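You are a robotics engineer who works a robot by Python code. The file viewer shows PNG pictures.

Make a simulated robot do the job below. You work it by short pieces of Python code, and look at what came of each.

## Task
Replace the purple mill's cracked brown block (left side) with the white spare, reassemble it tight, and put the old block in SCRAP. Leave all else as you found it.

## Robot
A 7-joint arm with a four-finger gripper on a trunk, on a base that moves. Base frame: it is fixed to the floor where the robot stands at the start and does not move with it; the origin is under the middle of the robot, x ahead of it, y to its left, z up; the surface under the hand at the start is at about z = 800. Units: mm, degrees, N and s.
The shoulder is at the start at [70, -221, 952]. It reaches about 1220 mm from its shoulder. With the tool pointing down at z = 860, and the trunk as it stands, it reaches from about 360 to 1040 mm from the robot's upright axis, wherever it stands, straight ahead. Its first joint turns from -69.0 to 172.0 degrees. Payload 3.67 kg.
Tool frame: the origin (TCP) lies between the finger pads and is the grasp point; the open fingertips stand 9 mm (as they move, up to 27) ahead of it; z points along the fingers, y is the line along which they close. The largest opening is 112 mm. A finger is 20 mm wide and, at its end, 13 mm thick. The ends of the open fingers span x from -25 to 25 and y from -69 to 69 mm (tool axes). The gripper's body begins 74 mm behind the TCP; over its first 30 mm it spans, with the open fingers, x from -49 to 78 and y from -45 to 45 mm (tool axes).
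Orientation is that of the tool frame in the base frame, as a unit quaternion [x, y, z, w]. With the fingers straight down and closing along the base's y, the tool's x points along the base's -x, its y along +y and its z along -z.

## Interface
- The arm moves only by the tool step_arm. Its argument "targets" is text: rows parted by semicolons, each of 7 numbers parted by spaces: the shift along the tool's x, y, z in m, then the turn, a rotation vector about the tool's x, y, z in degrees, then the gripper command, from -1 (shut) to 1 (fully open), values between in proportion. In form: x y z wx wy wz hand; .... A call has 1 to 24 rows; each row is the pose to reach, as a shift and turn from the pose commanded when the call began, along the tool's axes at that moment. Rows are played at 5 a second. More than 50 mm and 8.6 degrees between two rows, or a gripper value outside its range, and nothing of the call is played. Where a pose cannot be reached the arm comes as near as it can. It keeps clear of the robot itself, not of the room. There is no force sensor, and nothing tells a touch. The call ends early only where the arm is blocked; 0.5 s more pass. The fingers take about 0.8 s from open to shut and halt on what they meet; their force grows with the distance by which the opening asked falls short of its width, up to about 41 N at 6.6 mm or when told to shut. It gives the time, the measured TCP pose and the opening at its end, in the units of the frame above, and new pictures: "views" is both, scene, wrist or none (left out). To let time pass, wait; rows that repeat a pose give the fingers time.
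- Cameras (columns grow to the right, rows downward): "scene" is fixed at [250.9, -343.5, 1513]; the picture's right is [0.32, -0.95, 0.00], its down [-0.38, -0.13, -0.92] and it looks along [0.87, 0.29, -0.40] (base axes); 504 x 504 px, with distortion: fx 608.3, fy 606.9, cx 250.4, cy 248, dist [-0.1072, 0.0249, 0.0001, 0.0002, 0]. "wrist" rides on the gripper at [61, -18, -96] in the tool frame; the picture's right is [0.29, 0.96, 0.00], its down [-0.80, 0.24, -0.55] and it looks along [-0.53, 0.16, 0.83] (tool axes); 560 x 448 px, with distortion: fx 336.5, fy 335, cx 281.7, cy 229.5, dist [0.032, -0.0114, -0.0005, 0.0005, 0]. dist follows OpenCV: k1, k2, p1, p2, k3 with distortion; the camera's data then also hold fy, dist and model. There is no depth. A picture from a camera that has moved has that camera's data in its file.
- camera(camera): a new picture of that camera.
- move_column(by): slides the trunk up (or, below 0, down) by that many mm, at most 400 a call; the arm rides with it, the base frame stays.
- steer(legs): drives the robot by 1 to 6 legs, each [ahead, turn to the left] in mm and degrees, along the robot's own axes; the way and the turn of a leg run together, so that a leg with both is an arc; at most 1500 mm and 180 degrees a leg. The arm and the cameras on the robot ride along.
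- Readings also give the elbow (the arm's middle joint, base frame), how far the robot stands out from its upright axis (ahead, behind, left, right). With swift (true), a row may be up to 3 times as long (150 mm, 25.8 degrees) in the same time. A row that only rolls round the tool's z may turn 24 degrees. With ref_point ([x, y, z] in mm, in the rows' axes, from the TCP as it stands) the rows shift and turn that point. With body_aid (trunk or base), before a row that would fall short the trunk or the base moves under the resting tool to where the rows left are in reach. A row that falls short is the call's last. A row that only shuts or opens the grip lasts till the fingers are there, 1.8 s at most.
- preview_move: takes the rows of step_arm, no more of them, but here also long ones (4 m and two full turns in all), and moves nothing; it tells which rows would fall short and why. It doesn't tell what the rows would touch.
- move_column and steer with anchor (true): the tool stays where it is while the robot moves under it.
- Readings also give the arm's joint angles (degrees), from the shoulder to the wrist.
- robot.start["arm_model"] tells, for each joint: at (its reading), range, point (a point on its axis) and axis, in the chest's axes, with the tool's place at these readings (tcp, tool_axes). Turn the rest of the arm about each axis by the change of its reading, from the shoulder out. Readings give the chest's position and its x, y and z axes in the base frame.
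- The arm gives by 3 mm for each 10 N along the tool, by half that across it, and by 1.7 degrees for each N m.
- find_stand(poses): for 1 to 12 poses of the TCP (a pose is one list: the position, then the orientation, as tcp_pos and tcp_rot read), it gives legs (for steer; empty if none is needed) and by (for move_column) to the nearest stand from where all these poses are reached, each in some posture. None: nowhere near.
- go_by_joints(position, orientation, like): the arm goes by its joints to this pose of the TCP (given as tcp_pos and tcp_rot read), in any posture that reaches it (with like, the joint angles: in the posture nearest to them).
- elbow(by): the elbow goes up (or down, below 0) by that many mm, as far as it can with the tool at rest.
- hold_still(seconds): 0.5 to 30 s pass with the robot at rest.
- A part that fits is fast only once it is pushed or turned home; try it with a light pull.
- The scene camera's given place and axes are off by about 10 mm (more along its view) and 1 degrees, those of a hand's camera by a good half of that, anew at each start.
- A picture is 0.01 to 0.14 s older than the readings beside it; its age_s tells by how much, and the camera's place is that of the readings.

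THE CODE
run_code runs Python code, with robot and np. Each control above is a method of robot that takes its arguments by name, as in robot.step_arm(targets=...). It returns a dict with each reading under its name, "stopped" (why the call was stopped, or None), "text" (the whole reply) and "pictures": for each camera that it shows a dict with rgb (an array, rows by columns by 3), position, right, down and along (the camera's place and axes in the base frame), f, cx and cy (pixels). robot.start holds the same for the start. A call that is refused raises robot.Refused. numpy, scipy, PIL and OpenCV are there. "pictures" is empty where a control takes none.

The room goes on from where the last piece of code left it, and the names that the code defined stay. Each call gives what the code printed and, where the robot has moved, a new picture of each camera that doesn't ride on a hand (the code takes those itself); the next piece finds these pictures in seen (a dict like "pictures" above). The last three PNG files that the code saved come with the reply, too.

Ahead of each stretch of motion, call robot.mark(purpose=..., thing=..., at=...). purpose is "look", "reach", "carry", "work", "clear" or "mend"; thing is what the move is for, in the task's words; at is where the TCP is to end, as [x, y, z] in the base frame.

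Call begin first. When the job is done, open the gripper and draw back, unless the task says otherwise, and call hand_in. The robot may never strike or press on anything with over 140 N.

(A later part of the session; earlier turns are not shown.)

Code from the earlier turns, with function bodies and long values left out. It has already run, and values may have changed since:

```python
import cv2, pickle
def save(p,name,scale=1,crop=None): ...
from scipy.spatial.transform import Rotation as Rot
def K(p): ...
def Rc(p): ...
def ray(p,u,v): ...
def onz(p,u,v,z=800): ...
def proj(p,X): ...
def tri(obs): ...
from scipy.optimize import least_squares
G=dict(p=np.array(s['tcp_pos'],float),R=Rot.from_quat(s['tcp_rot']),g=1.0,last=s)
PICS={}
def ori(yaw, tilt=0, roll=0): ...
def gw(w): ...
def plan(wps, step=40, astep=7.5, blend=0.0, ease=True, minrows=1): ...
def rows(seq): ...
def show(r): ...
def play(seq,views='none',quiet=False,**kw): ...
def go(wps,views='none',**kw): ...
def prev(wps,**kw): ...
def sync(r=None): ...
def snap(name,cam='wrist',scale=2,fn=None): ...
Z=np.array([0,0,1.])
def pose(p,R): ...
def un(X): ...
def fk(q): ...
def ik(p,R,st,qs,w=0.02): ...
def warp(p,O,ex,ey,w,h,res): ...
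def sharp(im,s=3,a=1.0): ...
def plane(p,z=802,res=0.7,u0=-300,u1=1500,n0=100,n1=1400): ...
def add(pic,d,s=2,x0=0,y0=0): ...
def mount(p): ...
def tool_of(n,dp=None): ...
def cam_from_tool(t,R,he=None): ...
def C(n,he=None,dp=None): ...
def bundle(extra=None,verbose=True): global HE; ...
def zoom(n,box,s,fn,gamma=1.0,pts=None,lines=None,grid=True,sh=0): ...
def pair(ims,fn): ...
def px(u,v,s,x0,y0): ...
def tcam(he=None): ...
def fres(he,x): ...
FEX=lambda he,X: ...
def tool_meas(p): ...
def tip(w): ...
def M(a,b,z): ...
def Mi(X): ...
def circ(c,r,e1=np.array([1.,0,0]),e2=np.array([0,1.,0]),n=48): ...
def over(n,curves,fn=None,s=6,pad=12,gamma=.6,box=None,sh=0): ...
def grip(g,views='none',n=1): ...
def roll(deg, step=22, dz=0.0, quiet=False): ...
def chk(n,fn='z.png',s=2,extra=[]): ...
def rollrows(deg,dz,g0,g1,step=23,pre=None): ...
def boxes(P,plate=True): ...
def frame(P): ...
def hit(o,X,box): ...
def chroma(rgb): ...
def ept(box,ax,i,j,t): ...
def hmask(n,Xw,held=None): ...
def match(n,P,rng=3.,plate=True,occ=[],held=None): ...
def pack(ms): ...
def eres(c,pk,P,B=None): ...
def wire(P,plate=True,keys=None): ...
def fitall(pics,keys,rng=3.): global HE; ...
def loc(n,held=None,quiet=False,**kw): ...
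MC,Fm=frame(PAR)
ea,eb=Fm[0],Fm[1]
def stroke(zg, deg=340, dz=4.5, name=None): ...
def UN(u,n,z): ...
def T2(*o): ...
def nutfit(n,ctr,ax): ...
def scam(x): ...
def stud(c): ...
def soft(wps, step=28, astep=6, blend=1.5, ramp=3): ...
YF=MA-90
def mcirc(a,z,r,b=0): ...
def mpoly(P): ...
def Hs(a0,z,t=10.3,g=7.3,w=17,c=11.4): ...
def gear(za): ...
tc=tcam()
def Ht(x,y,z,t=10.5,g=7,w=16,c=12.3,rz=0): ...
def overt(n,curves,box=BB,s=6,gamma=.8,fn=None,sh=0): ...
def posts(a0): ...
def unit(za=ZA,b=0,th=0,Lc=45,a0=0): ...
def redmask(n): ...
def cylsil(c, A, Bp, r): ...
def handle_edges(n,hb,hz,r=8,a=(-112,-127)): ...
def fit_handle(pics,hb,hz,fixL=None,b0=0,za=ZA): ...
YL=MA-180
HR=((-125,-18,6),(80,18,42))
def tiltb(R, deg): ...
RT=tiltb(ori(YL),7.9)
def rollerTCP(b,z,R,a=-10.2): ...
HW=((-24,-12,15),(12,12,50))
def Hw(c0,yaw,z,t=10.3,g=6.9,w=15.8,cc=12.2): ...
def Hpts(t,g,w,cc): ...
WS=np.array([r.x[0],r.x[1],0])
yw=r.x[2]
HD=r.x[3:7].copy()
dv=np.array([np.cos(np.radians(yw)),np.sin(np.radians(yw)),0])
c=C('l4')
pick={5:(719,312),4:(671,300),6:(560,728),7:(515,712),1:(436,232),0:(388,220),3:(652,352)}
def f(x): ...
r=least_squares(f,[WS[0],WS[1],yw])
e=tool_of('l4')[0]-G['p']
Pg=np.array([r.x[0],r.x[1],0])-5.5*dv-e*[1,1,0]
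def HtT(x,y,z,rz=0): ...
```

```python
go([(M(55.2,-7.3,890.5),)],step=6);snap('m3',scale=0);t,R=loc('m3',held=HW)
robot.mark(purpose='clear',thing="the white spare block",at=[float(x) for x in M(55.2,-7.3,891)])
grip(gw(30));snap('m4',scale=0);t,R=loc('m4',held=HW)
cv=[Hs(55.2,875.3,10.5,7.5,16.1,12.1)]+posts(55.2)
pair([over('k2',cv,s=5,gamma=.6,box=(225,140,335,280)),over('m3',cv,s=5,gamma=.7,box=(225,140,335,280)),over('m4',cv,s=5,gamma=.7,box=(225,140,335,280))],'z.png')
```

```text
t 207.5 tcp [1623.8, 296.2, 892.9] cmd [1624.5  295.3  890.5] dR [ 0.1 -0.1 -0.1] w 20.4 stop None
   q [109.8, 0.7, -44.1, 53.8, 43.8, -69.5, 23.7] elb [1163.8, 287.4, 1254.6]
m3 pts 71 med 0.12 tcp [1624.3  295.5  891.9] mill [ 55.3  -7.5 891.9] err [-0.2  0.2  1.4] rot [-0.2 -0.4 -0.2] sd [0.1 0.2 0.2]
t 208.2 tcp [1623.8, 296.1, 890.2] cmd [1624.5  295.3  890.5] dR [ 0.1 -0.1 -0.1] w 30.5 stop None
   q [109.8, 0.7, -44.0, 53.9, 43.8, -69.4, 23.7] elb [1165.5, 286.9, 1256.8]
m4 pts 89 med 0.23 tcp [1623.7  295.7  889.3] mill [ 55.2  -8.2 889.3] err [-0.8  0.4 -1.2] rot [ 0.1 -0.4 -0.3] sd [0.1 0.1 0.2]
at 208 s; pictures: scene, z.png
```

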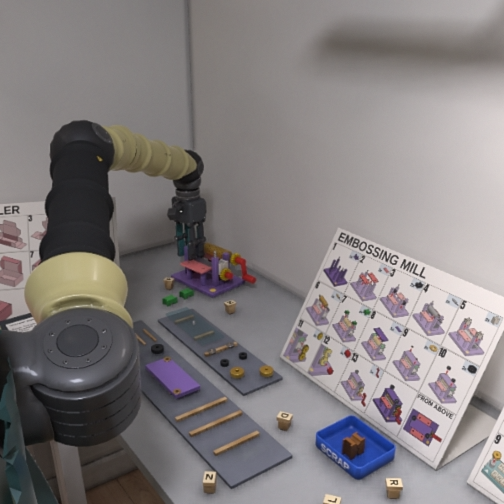

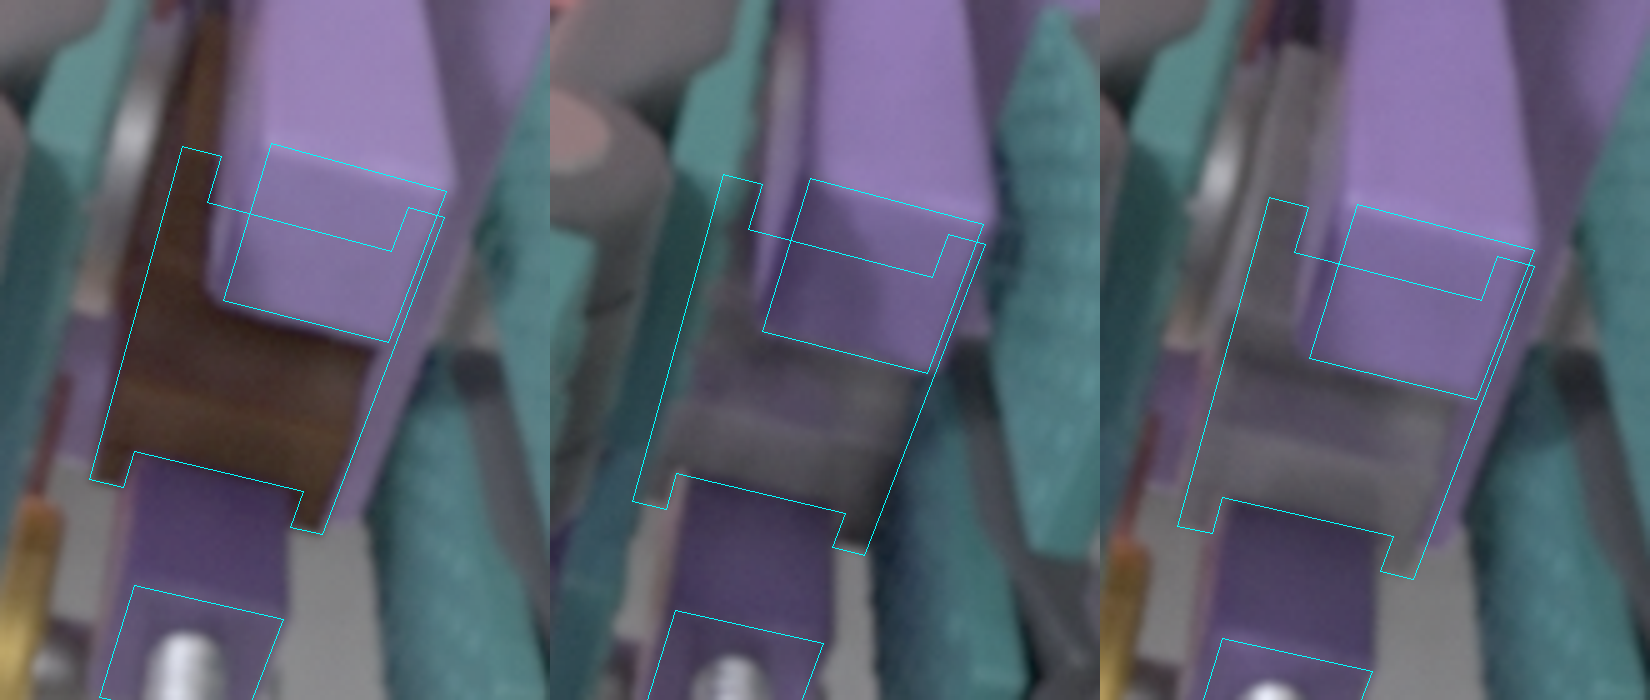

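```python
robot.mark(purpose='reach',thing="the upper roller with its gear and crank",at=[float(x) for x in rollerTCP(38.6,874.5,RT)])
Pr=rollerTCP(38.4,874.5,RT);zt=RT.apply([0,0,1])
go([(M(55.2,-7.5,925),),(M(50,-3,952),ori(YF-8)),(Pr-52*zt,tiltb(ori(YL+6),7.5),gw(44)),(Pr-32*zt,RT)],step=22,astep=8,blend=.6)
snap('n1',scale=0);t,R=loc('n1');zoom('n1',(0,0,560,448),2,'n1.png',.8)
```

```text
t 212.0 tcp [1628.6, 219.7, 928.7] cmd [1630.4  219.8  928.3] dR [-0.1  0.3 -0. ] w 43.4 stop None
   q [109.2, -4.3, -59.4, 63.7, 57.4, -66.6, 101.6] elb [1144.1, 321.0, 1260.1]
n1 pts 22 med 0.2 tcp [1629.5  219.5  927.8] mill [-10.8  30.3 927.8] err [-0.8 -0.3 -0.5] rot [ 0.1 -0.2 -0. ] sd [0.4 0.6 0.6]
at 212 s; pictures: scene, n1.png
```

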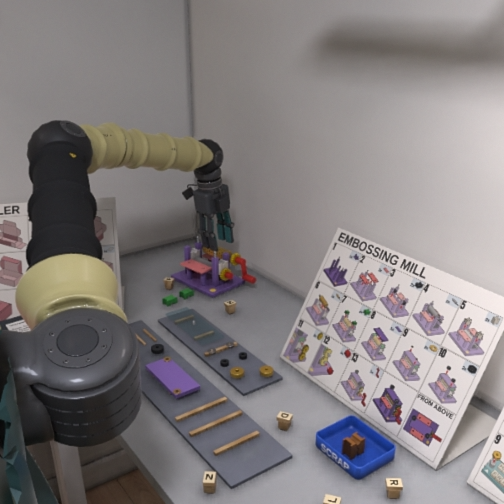

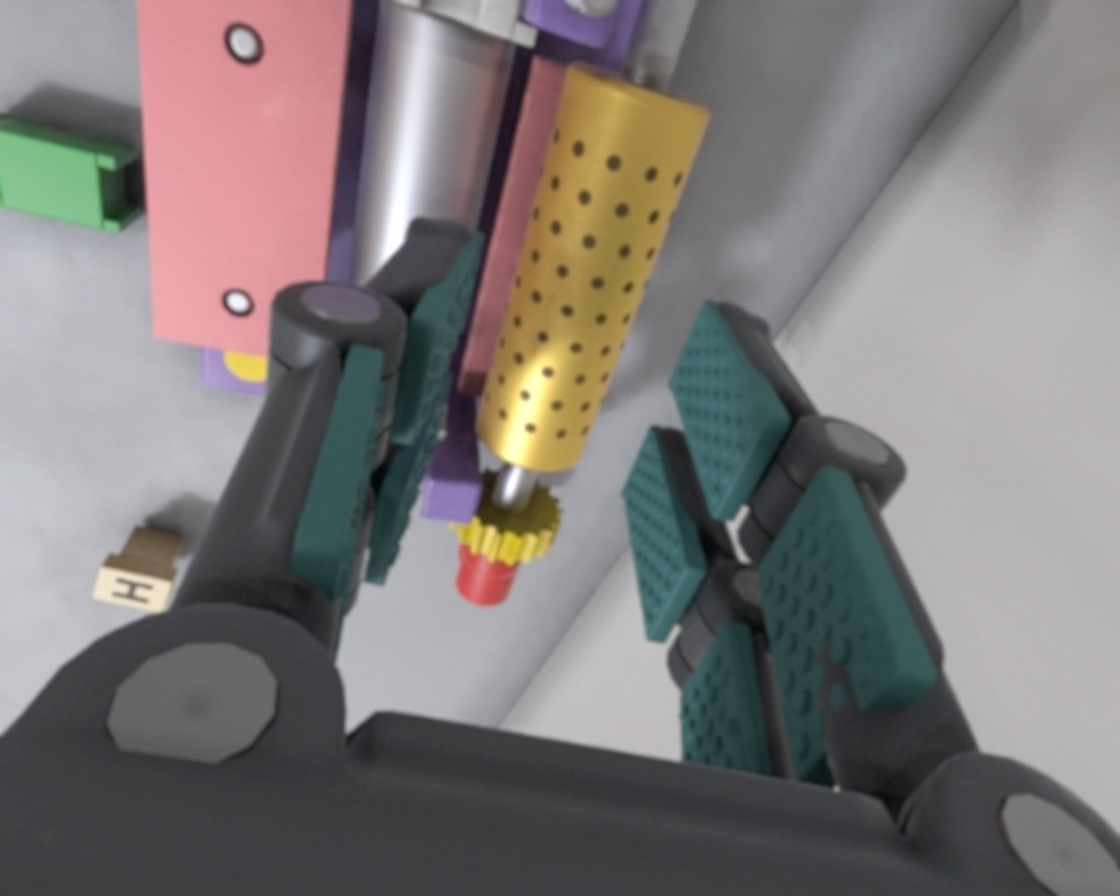

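```python
go([(Pr+np.array([.5,.3,.2]),RT,gw(41))],step=14);snap('n2',scale=0)
grip(-1);snap('n3',scale=0)
robot.mark(purpose='carry',thing="the upper roller with its gear and crank",at=[float(x) for x in M(-10,0,898)])
def dots(n,box=(235,70,370,265)):
    g=np.asarray(PICS[n]['rgb']).astype('float32')[...,0];bg=cv2.morphologyEx(g,cv2.MORPH_CLOSE,np.ones((13,13),'uint8'));d=cv2.GaussianBlur((bg-g)/(bg+5),(0,0),.8)
    N,lab,st,ce=cv2.connectedComponentsWithStats((d>.25).astype('uint8'));o=[]
    for i in range(1,N):
        if 8<st[i,4]<110 and box[0]<ce[i,0]<box[2] and box[1]<ce[i,1]<box[3] and max(st[i,2:4])<14:
            yy,xx=np.where(lab==i);w=d[yy,xx]-.2;o.append(((xx*w).sum()/w.sum(),(yy*w).sum()/w.sum()))
    return np.array(o)
AX0=np.array([9.7,0,22.3])
def oncyl(u,v):
    o,d=ray(tc,u,v);o2=o[1:]-AX0[1:];d2=d[1:];a=d2@d2;b=o2@d2;D=b*b-a*(o2@o2-225)
    if D<a*60: return None
    return o+d*(-b-np.sqrt(D))/a
DM=np.array([p for p in(oncyl(*q) for q in dots('j3')) if p is not None])-AX0;print(len(DM))
def rollerpose(n,x0):
    D=dots(n);x=np.array(x0,float)
    for it in range(4):
        P=lambda x:proj(tc,Rot.from_rotvec(x[3:],degrees=True).apply(DM)+AX0+x[:3])
        dd=np.linalg.norm(P(x)[:,None]-D[None],axis=2);j=dd.argmin(1);ok=dd.min(1)<(5 if it<2 else 1.5)
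        r=least_squares(lambda x:(P(x)[ok]-D[j[ok]]).ravel(),x);x=r.x
    print(n,'n',ok.sum(),'rms',round(float(np.sqrt(np.mean(r.fun**2))),2),'shift',np.round(x[:3],2).tolist(),'rot',np.round(x[3:],2).tolist());return x
rollerpose('j5',np.zeros(6));xr=rollerpose('n3',[0,0,0,-7,0,0]);loc('n3',held=HR)
pair([zoom(n,(170,0,430,380),3,None,.8,pts=dots(n)) for n in('j3','n3')],'z.png')
```

```text
t 213.2 tcp [1633.8, 218.1, 897.3] cmd [1634.8  218.1  896.8] dR [-0.1  0.2 -0. ] w 41.6 stop None
   q [107.4, -3.3, -58.2, 62.7, 57.6, -64.9, 101.8] elb [1148.3, 319.7, 1242.9]
t 213.9 tcp [1633.6, 219.5, 897.5] cmd [1634.8  218.1  896.8] dR [ 0.1  0.1 -0. ] w 29.3 stop None
   q [107.4, -3.3, -58.1, 62.5, 57.6, -65.1, 101.9] elb [1150.1, 314.1, 1242.2]
27
j5 n 27 rms 0.06 shift [0.05, -0.02, -0.06] rot [-0.03, 0.08, -0.02]
n3 n 26 rms 0.12 shift [-1.7, -0.12, 0.01] rot [-7.51, -0.17, -0.07]
n3 pts 26 med 0.24 tcp [1634.9  219.5  896.4] mill [ -8.4  35.1 896.4] err [ 0.1  1.4 -0.4] rot [ 0.2 -0.   0. ] sd [0.4 0.3 0.5]
at 214 s; pictures: scene, z.png
```

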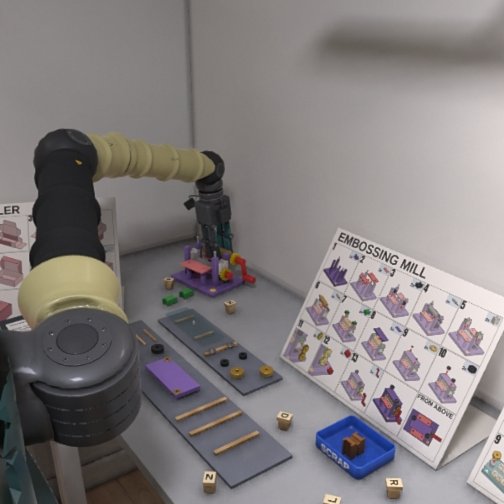

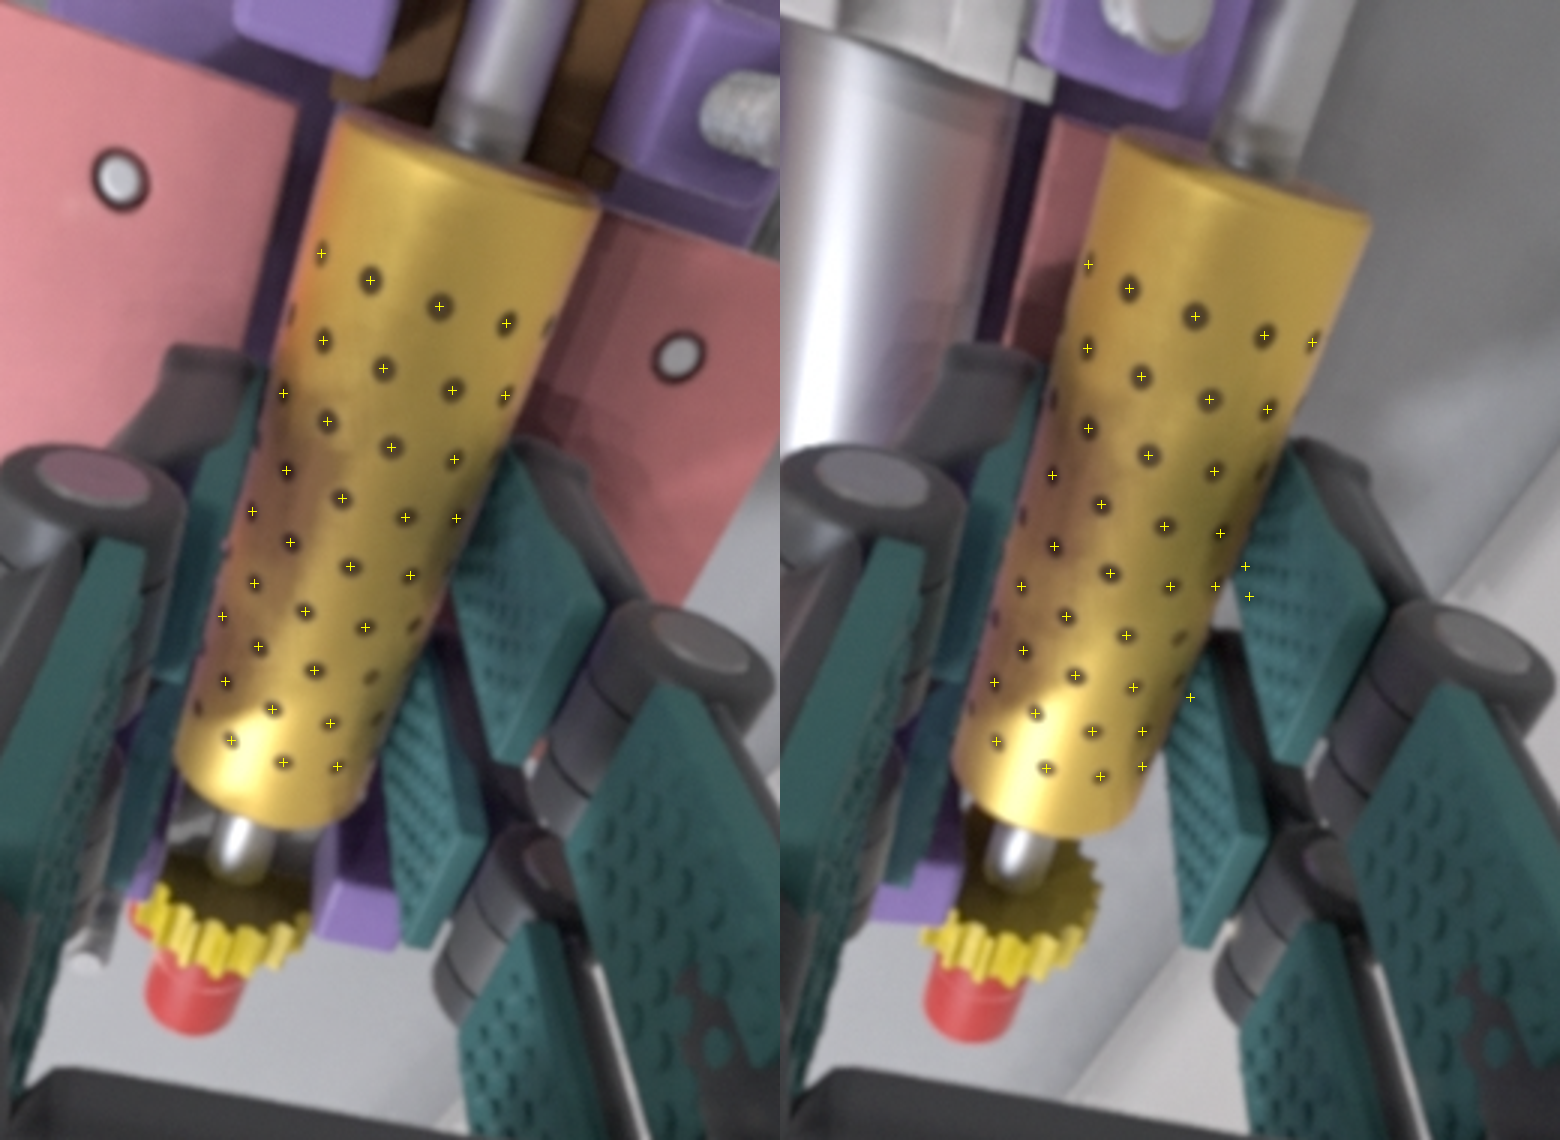

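```python
t3,R3=tool_of('j3');cen=t3+R3.apply(AX0);Rn=ori(YL)*Rot.from_rotvec([xr[3],0,0],degrees=True).inv()
Pseat=cen-Rn.apply(AX0+xr[:3]);print(Mi(cen),Mi(Pseat),Fm@Rn.apply([0,0,100]))
go([(G['p']+52*Z,),(Pseat+52*Z,Rn),(Pseat+19*Z,Rn)],step=16,blend=.6);snap('n4',scale=0)
STATE=dict(plate=False,occ=[((-95,-20,812),(-62,20,865)),((-66,-17,812),(66,17,877)),((45,9,890),(65,29,914)),((-65,-29,890),(-45,-9,914))])
t,R=loc('n4',held=HR);x=rollerpose('n4',xr);print('roller centre',Mi(t+R.apply(AX0+x[:3])),'want',Mi(cen))
pair([zoom(n,(170,0,430,380),3,None,.8) for n in('j4','n4')],'z.png')
```

```text
[  0.    0.4 875.2] [ -8.    3.5 897.3] [  0.  -13.1 -99.1]
t 216.1 tcp [1607.3, 234.2, 915.6] cmd [1606.6  233.8  916.3] dR [ 0.1  0.  -0. ] w 29.3 stop None
   q [108.3, 0.8, -56.0, 56.5, 56.6, -81.4, 103.9] elb [1170.8, 289.7, 1246.9]
n4 pts 42 med 0.09 tcp [1607.5  234.4  915.8] mill [ -6.9   4.  915.8] err [ 0.9  0.7 -0.5] rot [ 0.1 -0.1 -0. ] sd [0.3 0.2 0.2]
n4 n 26 rms 0.12 shift [-1.74, -0.11, 0.05] rot [-7.47, -0.2, -0.07]
roller centre [  1.1   1.  893.7] want [  0.    0.4 875.2]
at 216 s; pictures: scene, z.png
```

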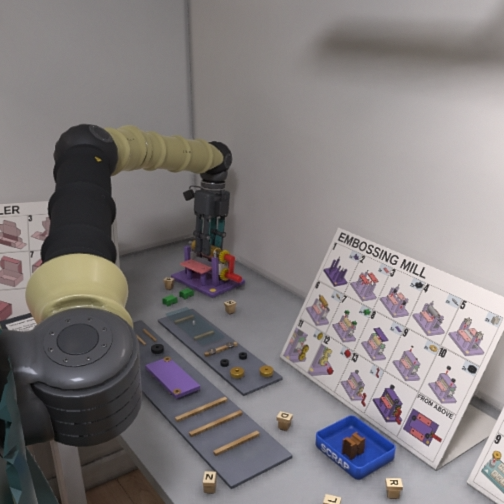

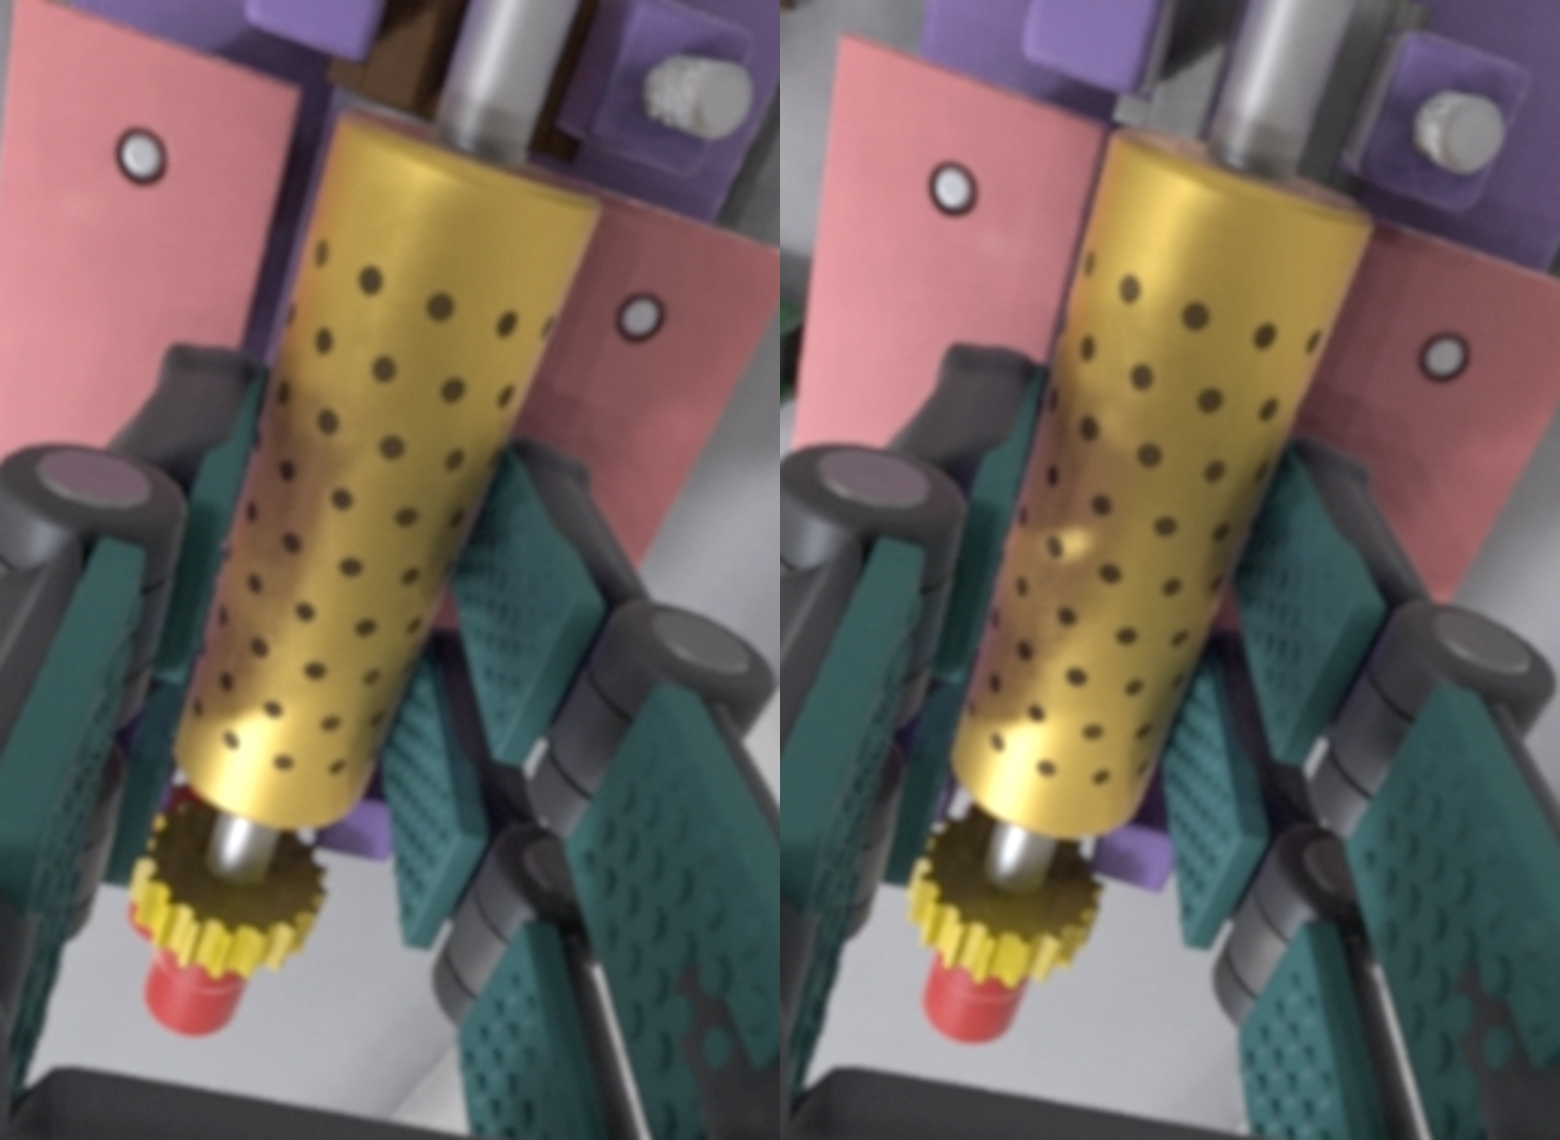

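```python
Pc=G['p']-1.1*ea-0.7*eb
go([(Pc-0.5*Z,),(Pc-8*Z,)],step=2.7,ease=False);snap('n5',scale=0)
t,R=loc('n5',held=HR);x=rollerpose('n5',xr);print('roller centre',Mi(t+R.apply(AX0+x[:3])),'want',Mi(cen))
zoom('n5',(170,0,430,380),3,'z.png',.8)
```

```text
t 217.1 tcp [1605.3, 234.0, 910.2] cmd [1605.5  233.1  908.3] dR [-0.  -0.3  0. ] w 29.3 stop None
   q [108.0, 0.7, -55.9, 56.8, 56.4, -81.0, 103.8] elb [1168.8, 289.0, 1243.7]
n5 pts 42 med 0.1 tcp [1605.9  233.8  909.9] mill [ -8.2   2.8 909.9] err [0.4 0.7 1.6] rot [-0.2  0.1 -0. ] sd [0.2 0.2 0.2]
n5 n 26 rms 0.12 shift [-1.75, -0.09, 0.06] rot [-7.54, -0.2, -0.06]
roller centre [ -0.3  -0.2 887.7] want [  0.    0.4 875.2]
at 217 s; pictures: scene, z.png
```

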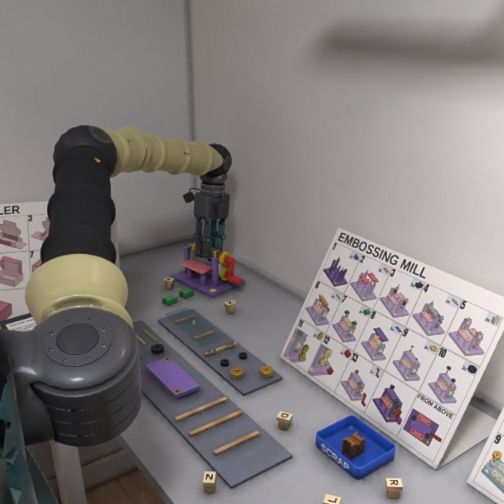

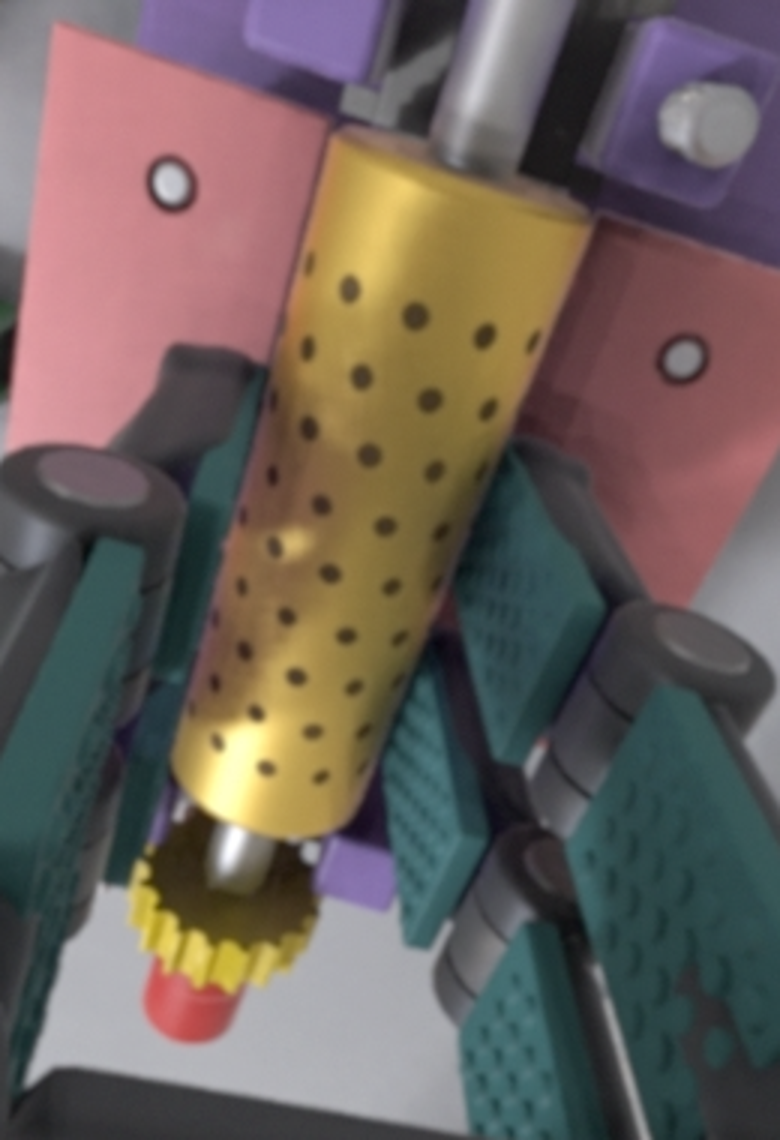

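```python
pair([zoom(n,(200,250,295,355),6,None,.7) for n in('n3','n4','n5')],'z.png')
PICS['s8']=robot.camera(camera='scene')['pictures']['scene'];pair([zoom(n,(195,235,255,300),12,None,.8) for n in('s4','s8')],'z2.png')
```

```text
at 217 s; pictures: z.png, z2.png
```

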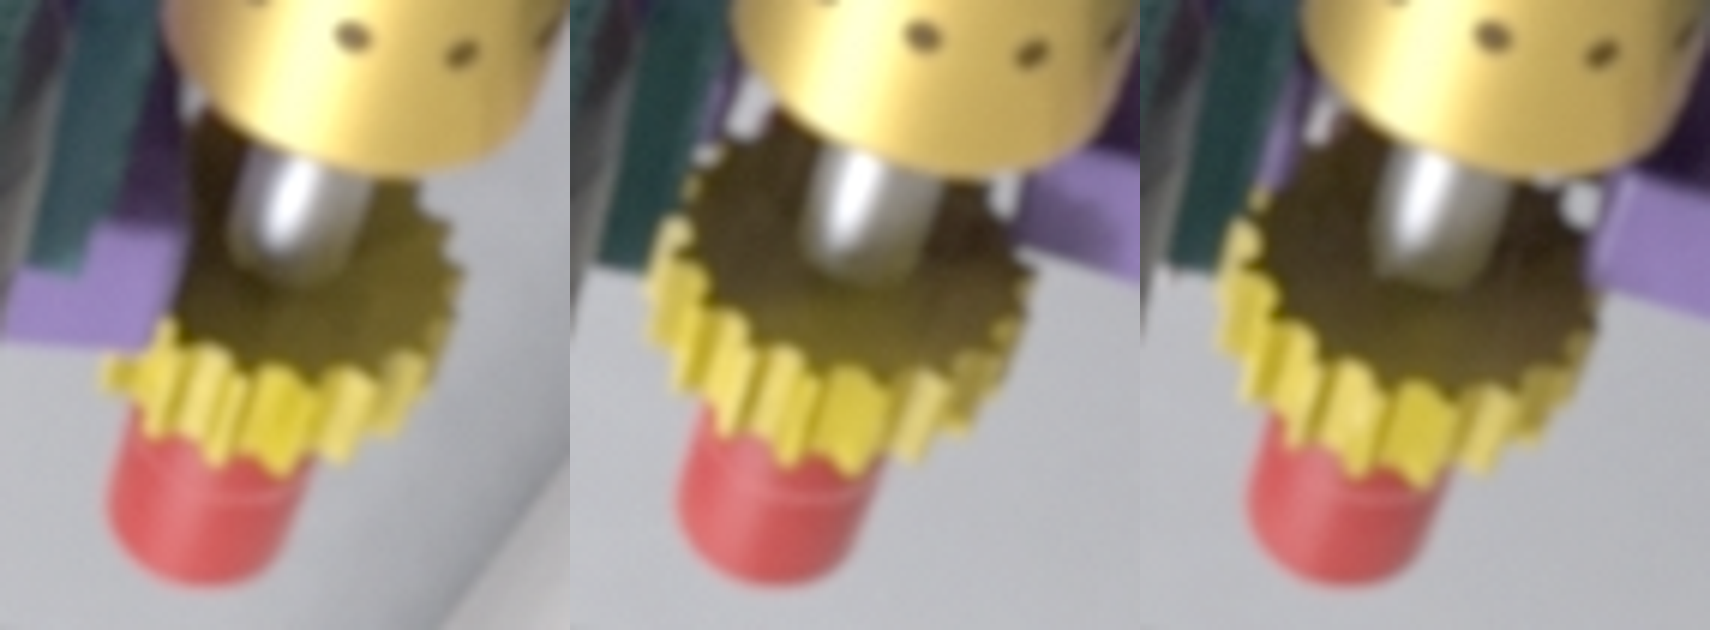

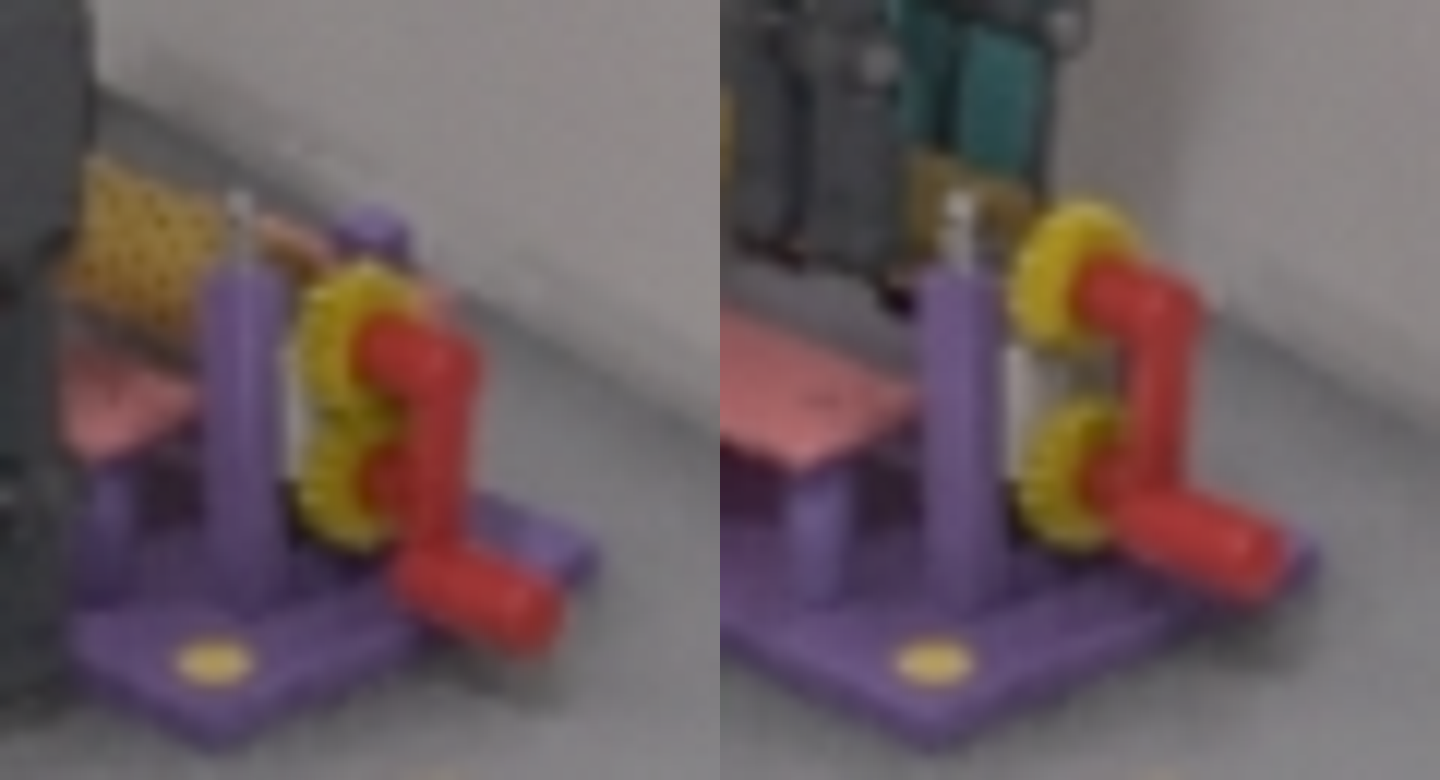

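```python
cv=[Hs(-55.2,875.3,10.5,7.5,16.1,12.1)]+posts(-55.2)
pair([over('k1',cv,s=7,gamma=.9,box=(0,40,110,180)),over('m1',cv,s=7,gamma=.9,box=(10,30,130,170))],'z.png')
pair([over('h3',cv+[mcirc(-66.5,875.3,16.7)],s=6,gamma=.7,box=(225,115,345,250)),over('i1',cv+[mcirc(-66.5,875.3,16.7)],s=6,gamma=.7,box=(0,30,110,165))],'z2.png')
def ring(n,a,r):
    t,R=tool_of(n);x=xr if n[0]=='n' else np.zeros(6);c0=t+R.apply(AX0+x[:3]);return circ(c0+R.apply([a,0,0]),r,eb,Z)
pair([over(n,[ring(n,-66.5,16.7),ring(n,-74.5,16.7),ring(n,-66.5,4.5)]+cv[:1],s=6,gamma=.7,box=(200,250,295,355)) for n in('j3','n4','n5')],'z3.png')
```

```text
at 217 s; pictures: z.png, z2.png, z3.png
```

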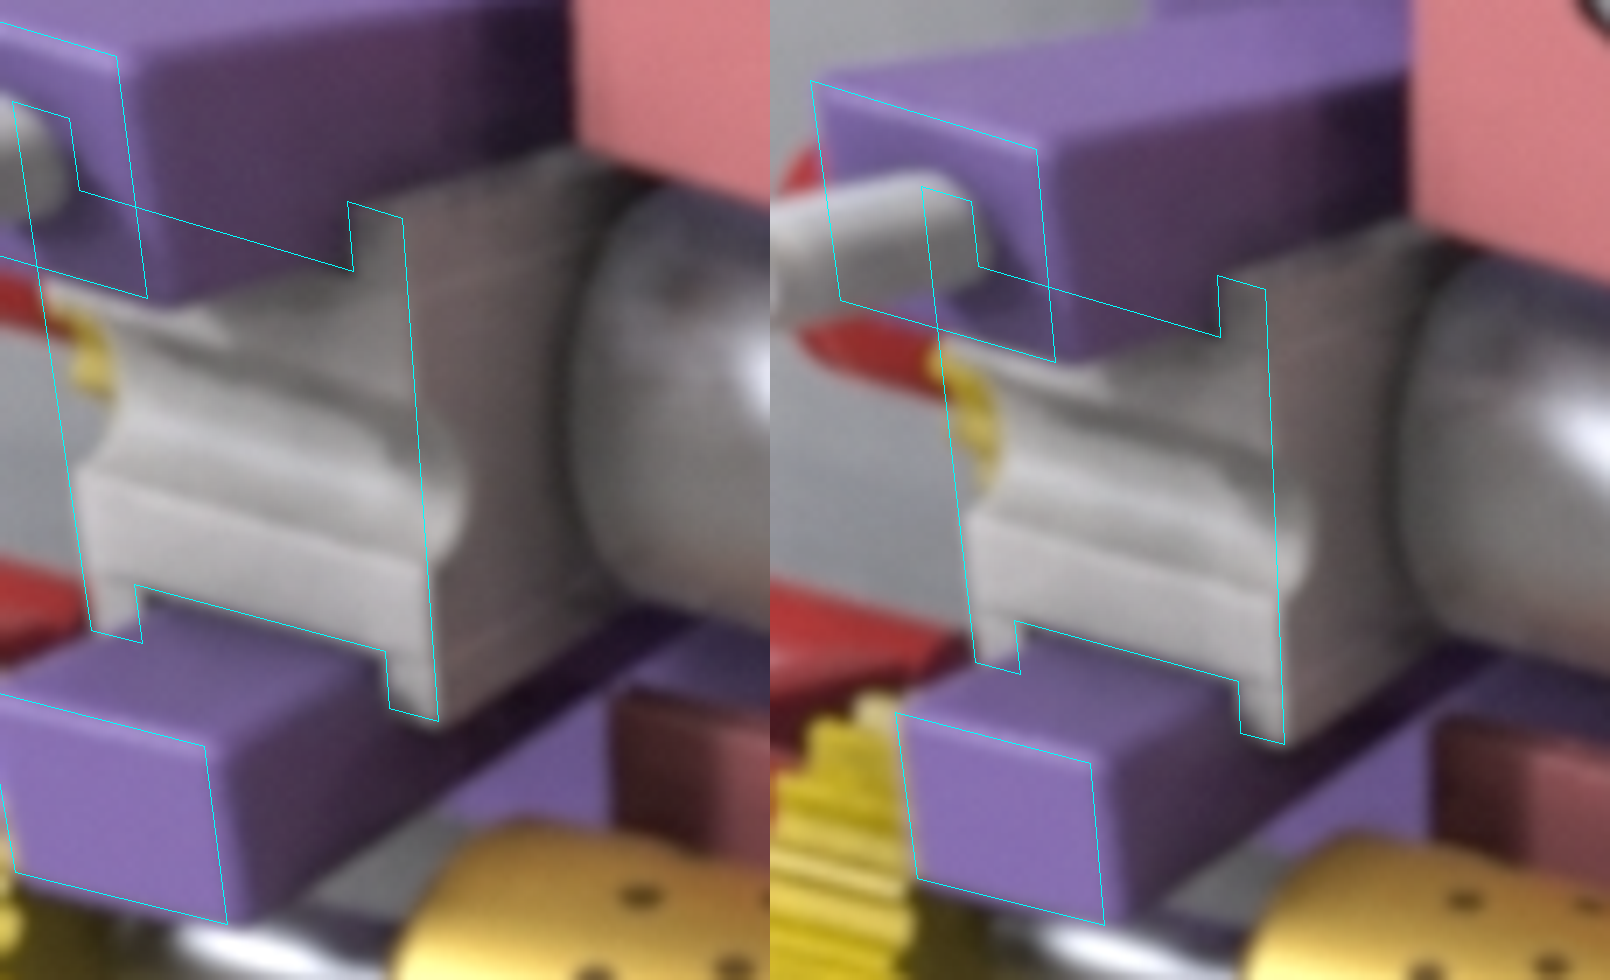

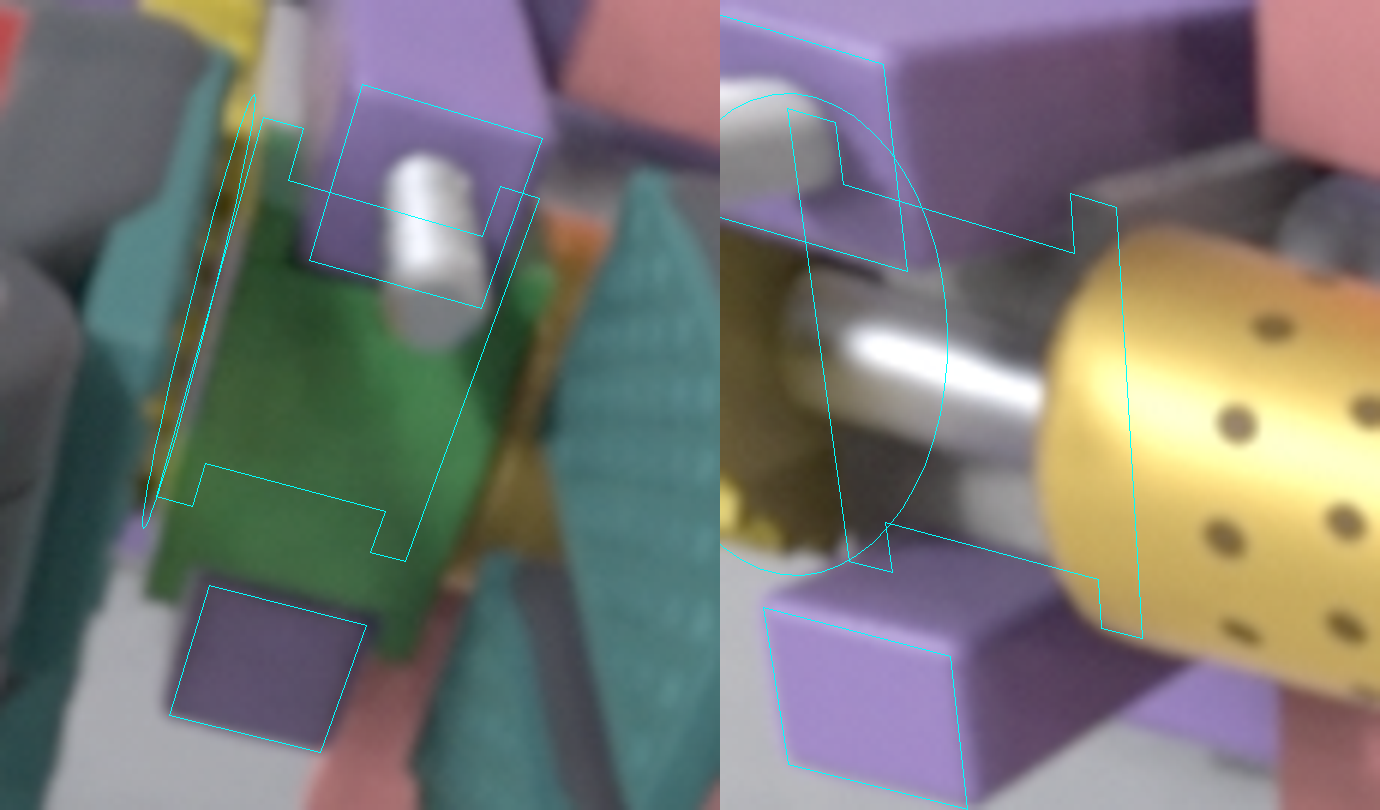

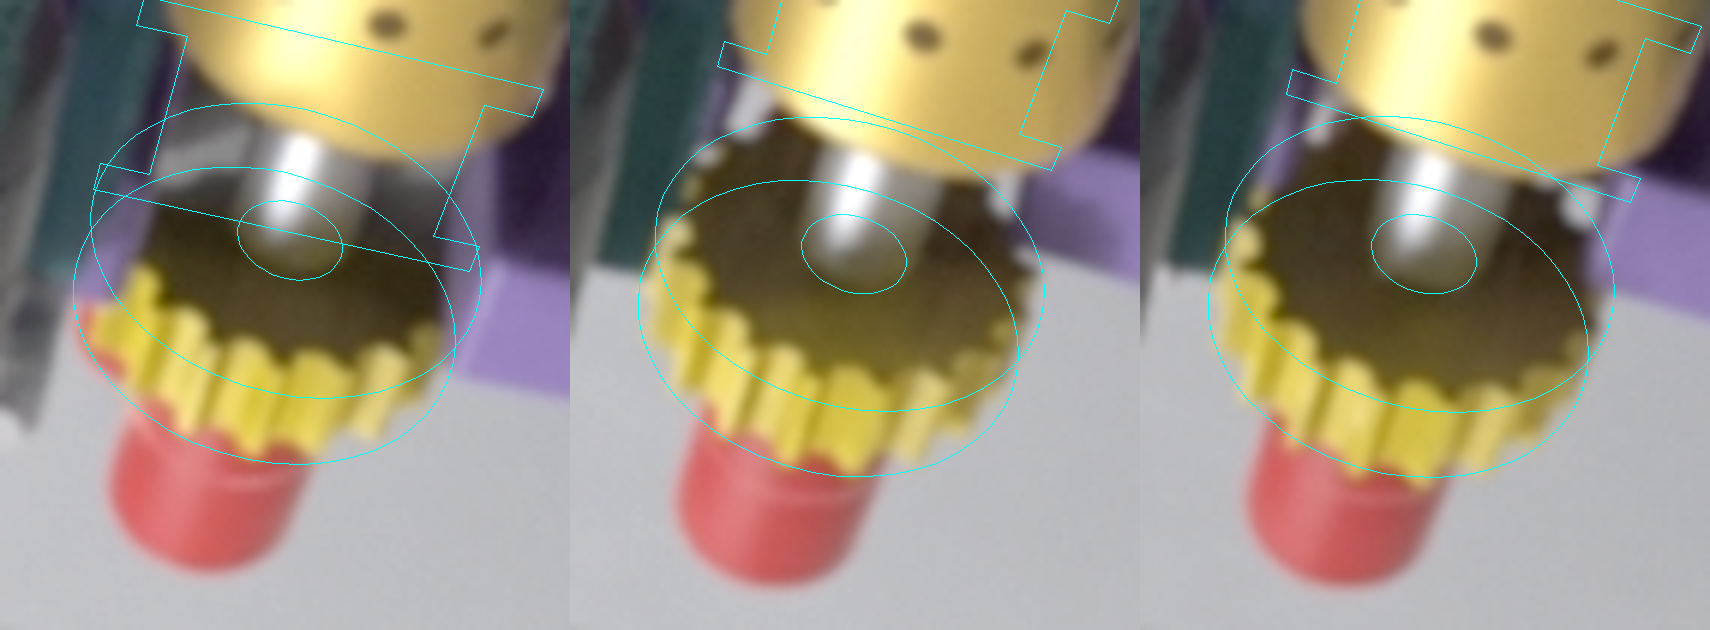

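```python
robot.mark(purpose='mend',thing="the upper roller with its gear and crank",at=[float(x) for x in Pseat])
go([(G['p']+3.8*Z-0.6*ea+0.3*eb,)],step=2,ease=False);snap('n6',scale=0)
t,R=loc('n6',held=HR);x=rollerpose('n6',xr);print('roller centre',Mi(t+R.apply(AX0+x[:3])),'want',Mi(cen))
pair([zoom(n,(200,250,295,355),6,None,.7) for n in('n4','n5','n6')],'z.png')
```

```text
t 218.6 tcp [1606.0, 233.3, 913.8] cmd [1605.5  232.4  912.1] dR [-0.1  0.  -0.1] w 29.3 stop None
   q [108.3, 0.7, -55.7, 57.1, 56.4, -81.0, 103.6] elb [1171.1, 286.0, 1250.0]
n6 pts 41 med 0.12 tcp [1605.8  233.7  912.6] mill [ -8.4   2.7 912.6] err [0.3 1.3 0.4] rot [ 0.  -0.1  0. ] sd [0.3 0.2 0.2]
n6 n 26 rms 0.13 shift [-1.72, -0.1, 0.03] rot [-7.51, -0.16, -0.07]
roller centre [ -0.4  -0.3 890.4] want [  0.    0.4 875.2]
at 219 s; pictures: scene, z.png
```

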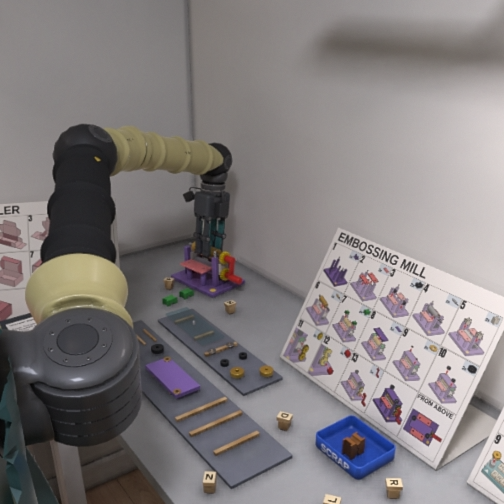

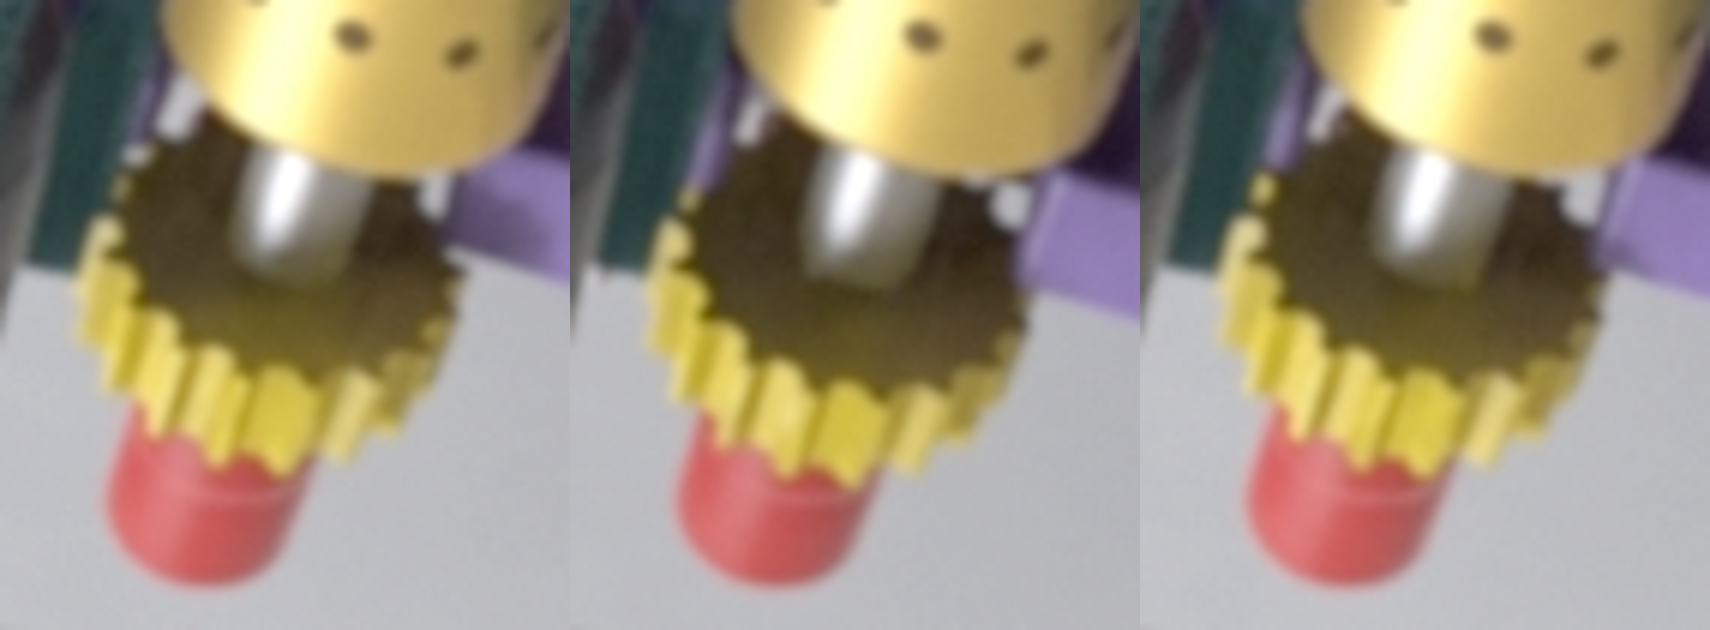

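```python
robot.mark(purpose='carry',thing="the upper roller with its gear and crank",at=[float(x) for x in Pseat])
go([(G['p']-5.5*Z-0.15*ea+0.2*eb,)],step=1.9,ease=False);snap('n7',scale=0)
t,R=loc('n7',held=HR);x=rollerpose('n7',xr);print('roller centre',Mi(t+R.apply(AX0+x[:3])),'want',Mi(cen))
pair([zoom(n,(200,250,295,355),6,None,.7) for n in('n5','n6','n7')],'z.png')
```

```text
t 219.7 tcp [1604.1, 233.1, 908.0] cmd [1605.6  232.2  906.6] dR [-0.1  0.  -0.1] w 29.3 stop None
   q [108.1, 0.7, -55.5, 57.3, 56.5, -80.5, 103.5] elb [1168.7, 288.3, 1245.1]
n7 pts 37 med 0.04 tcp [1605.3  232.9  906.9] mill [ -9.3   2.6 906.9] err [-0.3  0.8  0.3] rot [ 0.  -0.2  0.1] sd [0.3 0.2 0.2]
n7 n 26 rms 0.12 shift [-1.75, -0.1, 0.07] rot [-7.51, -0.23, -0.06]
roller centre [ -1.3  -0.3 884.8] want [  0.    0.4 875.2]
at 220 s; pictures: scene, z.png
```

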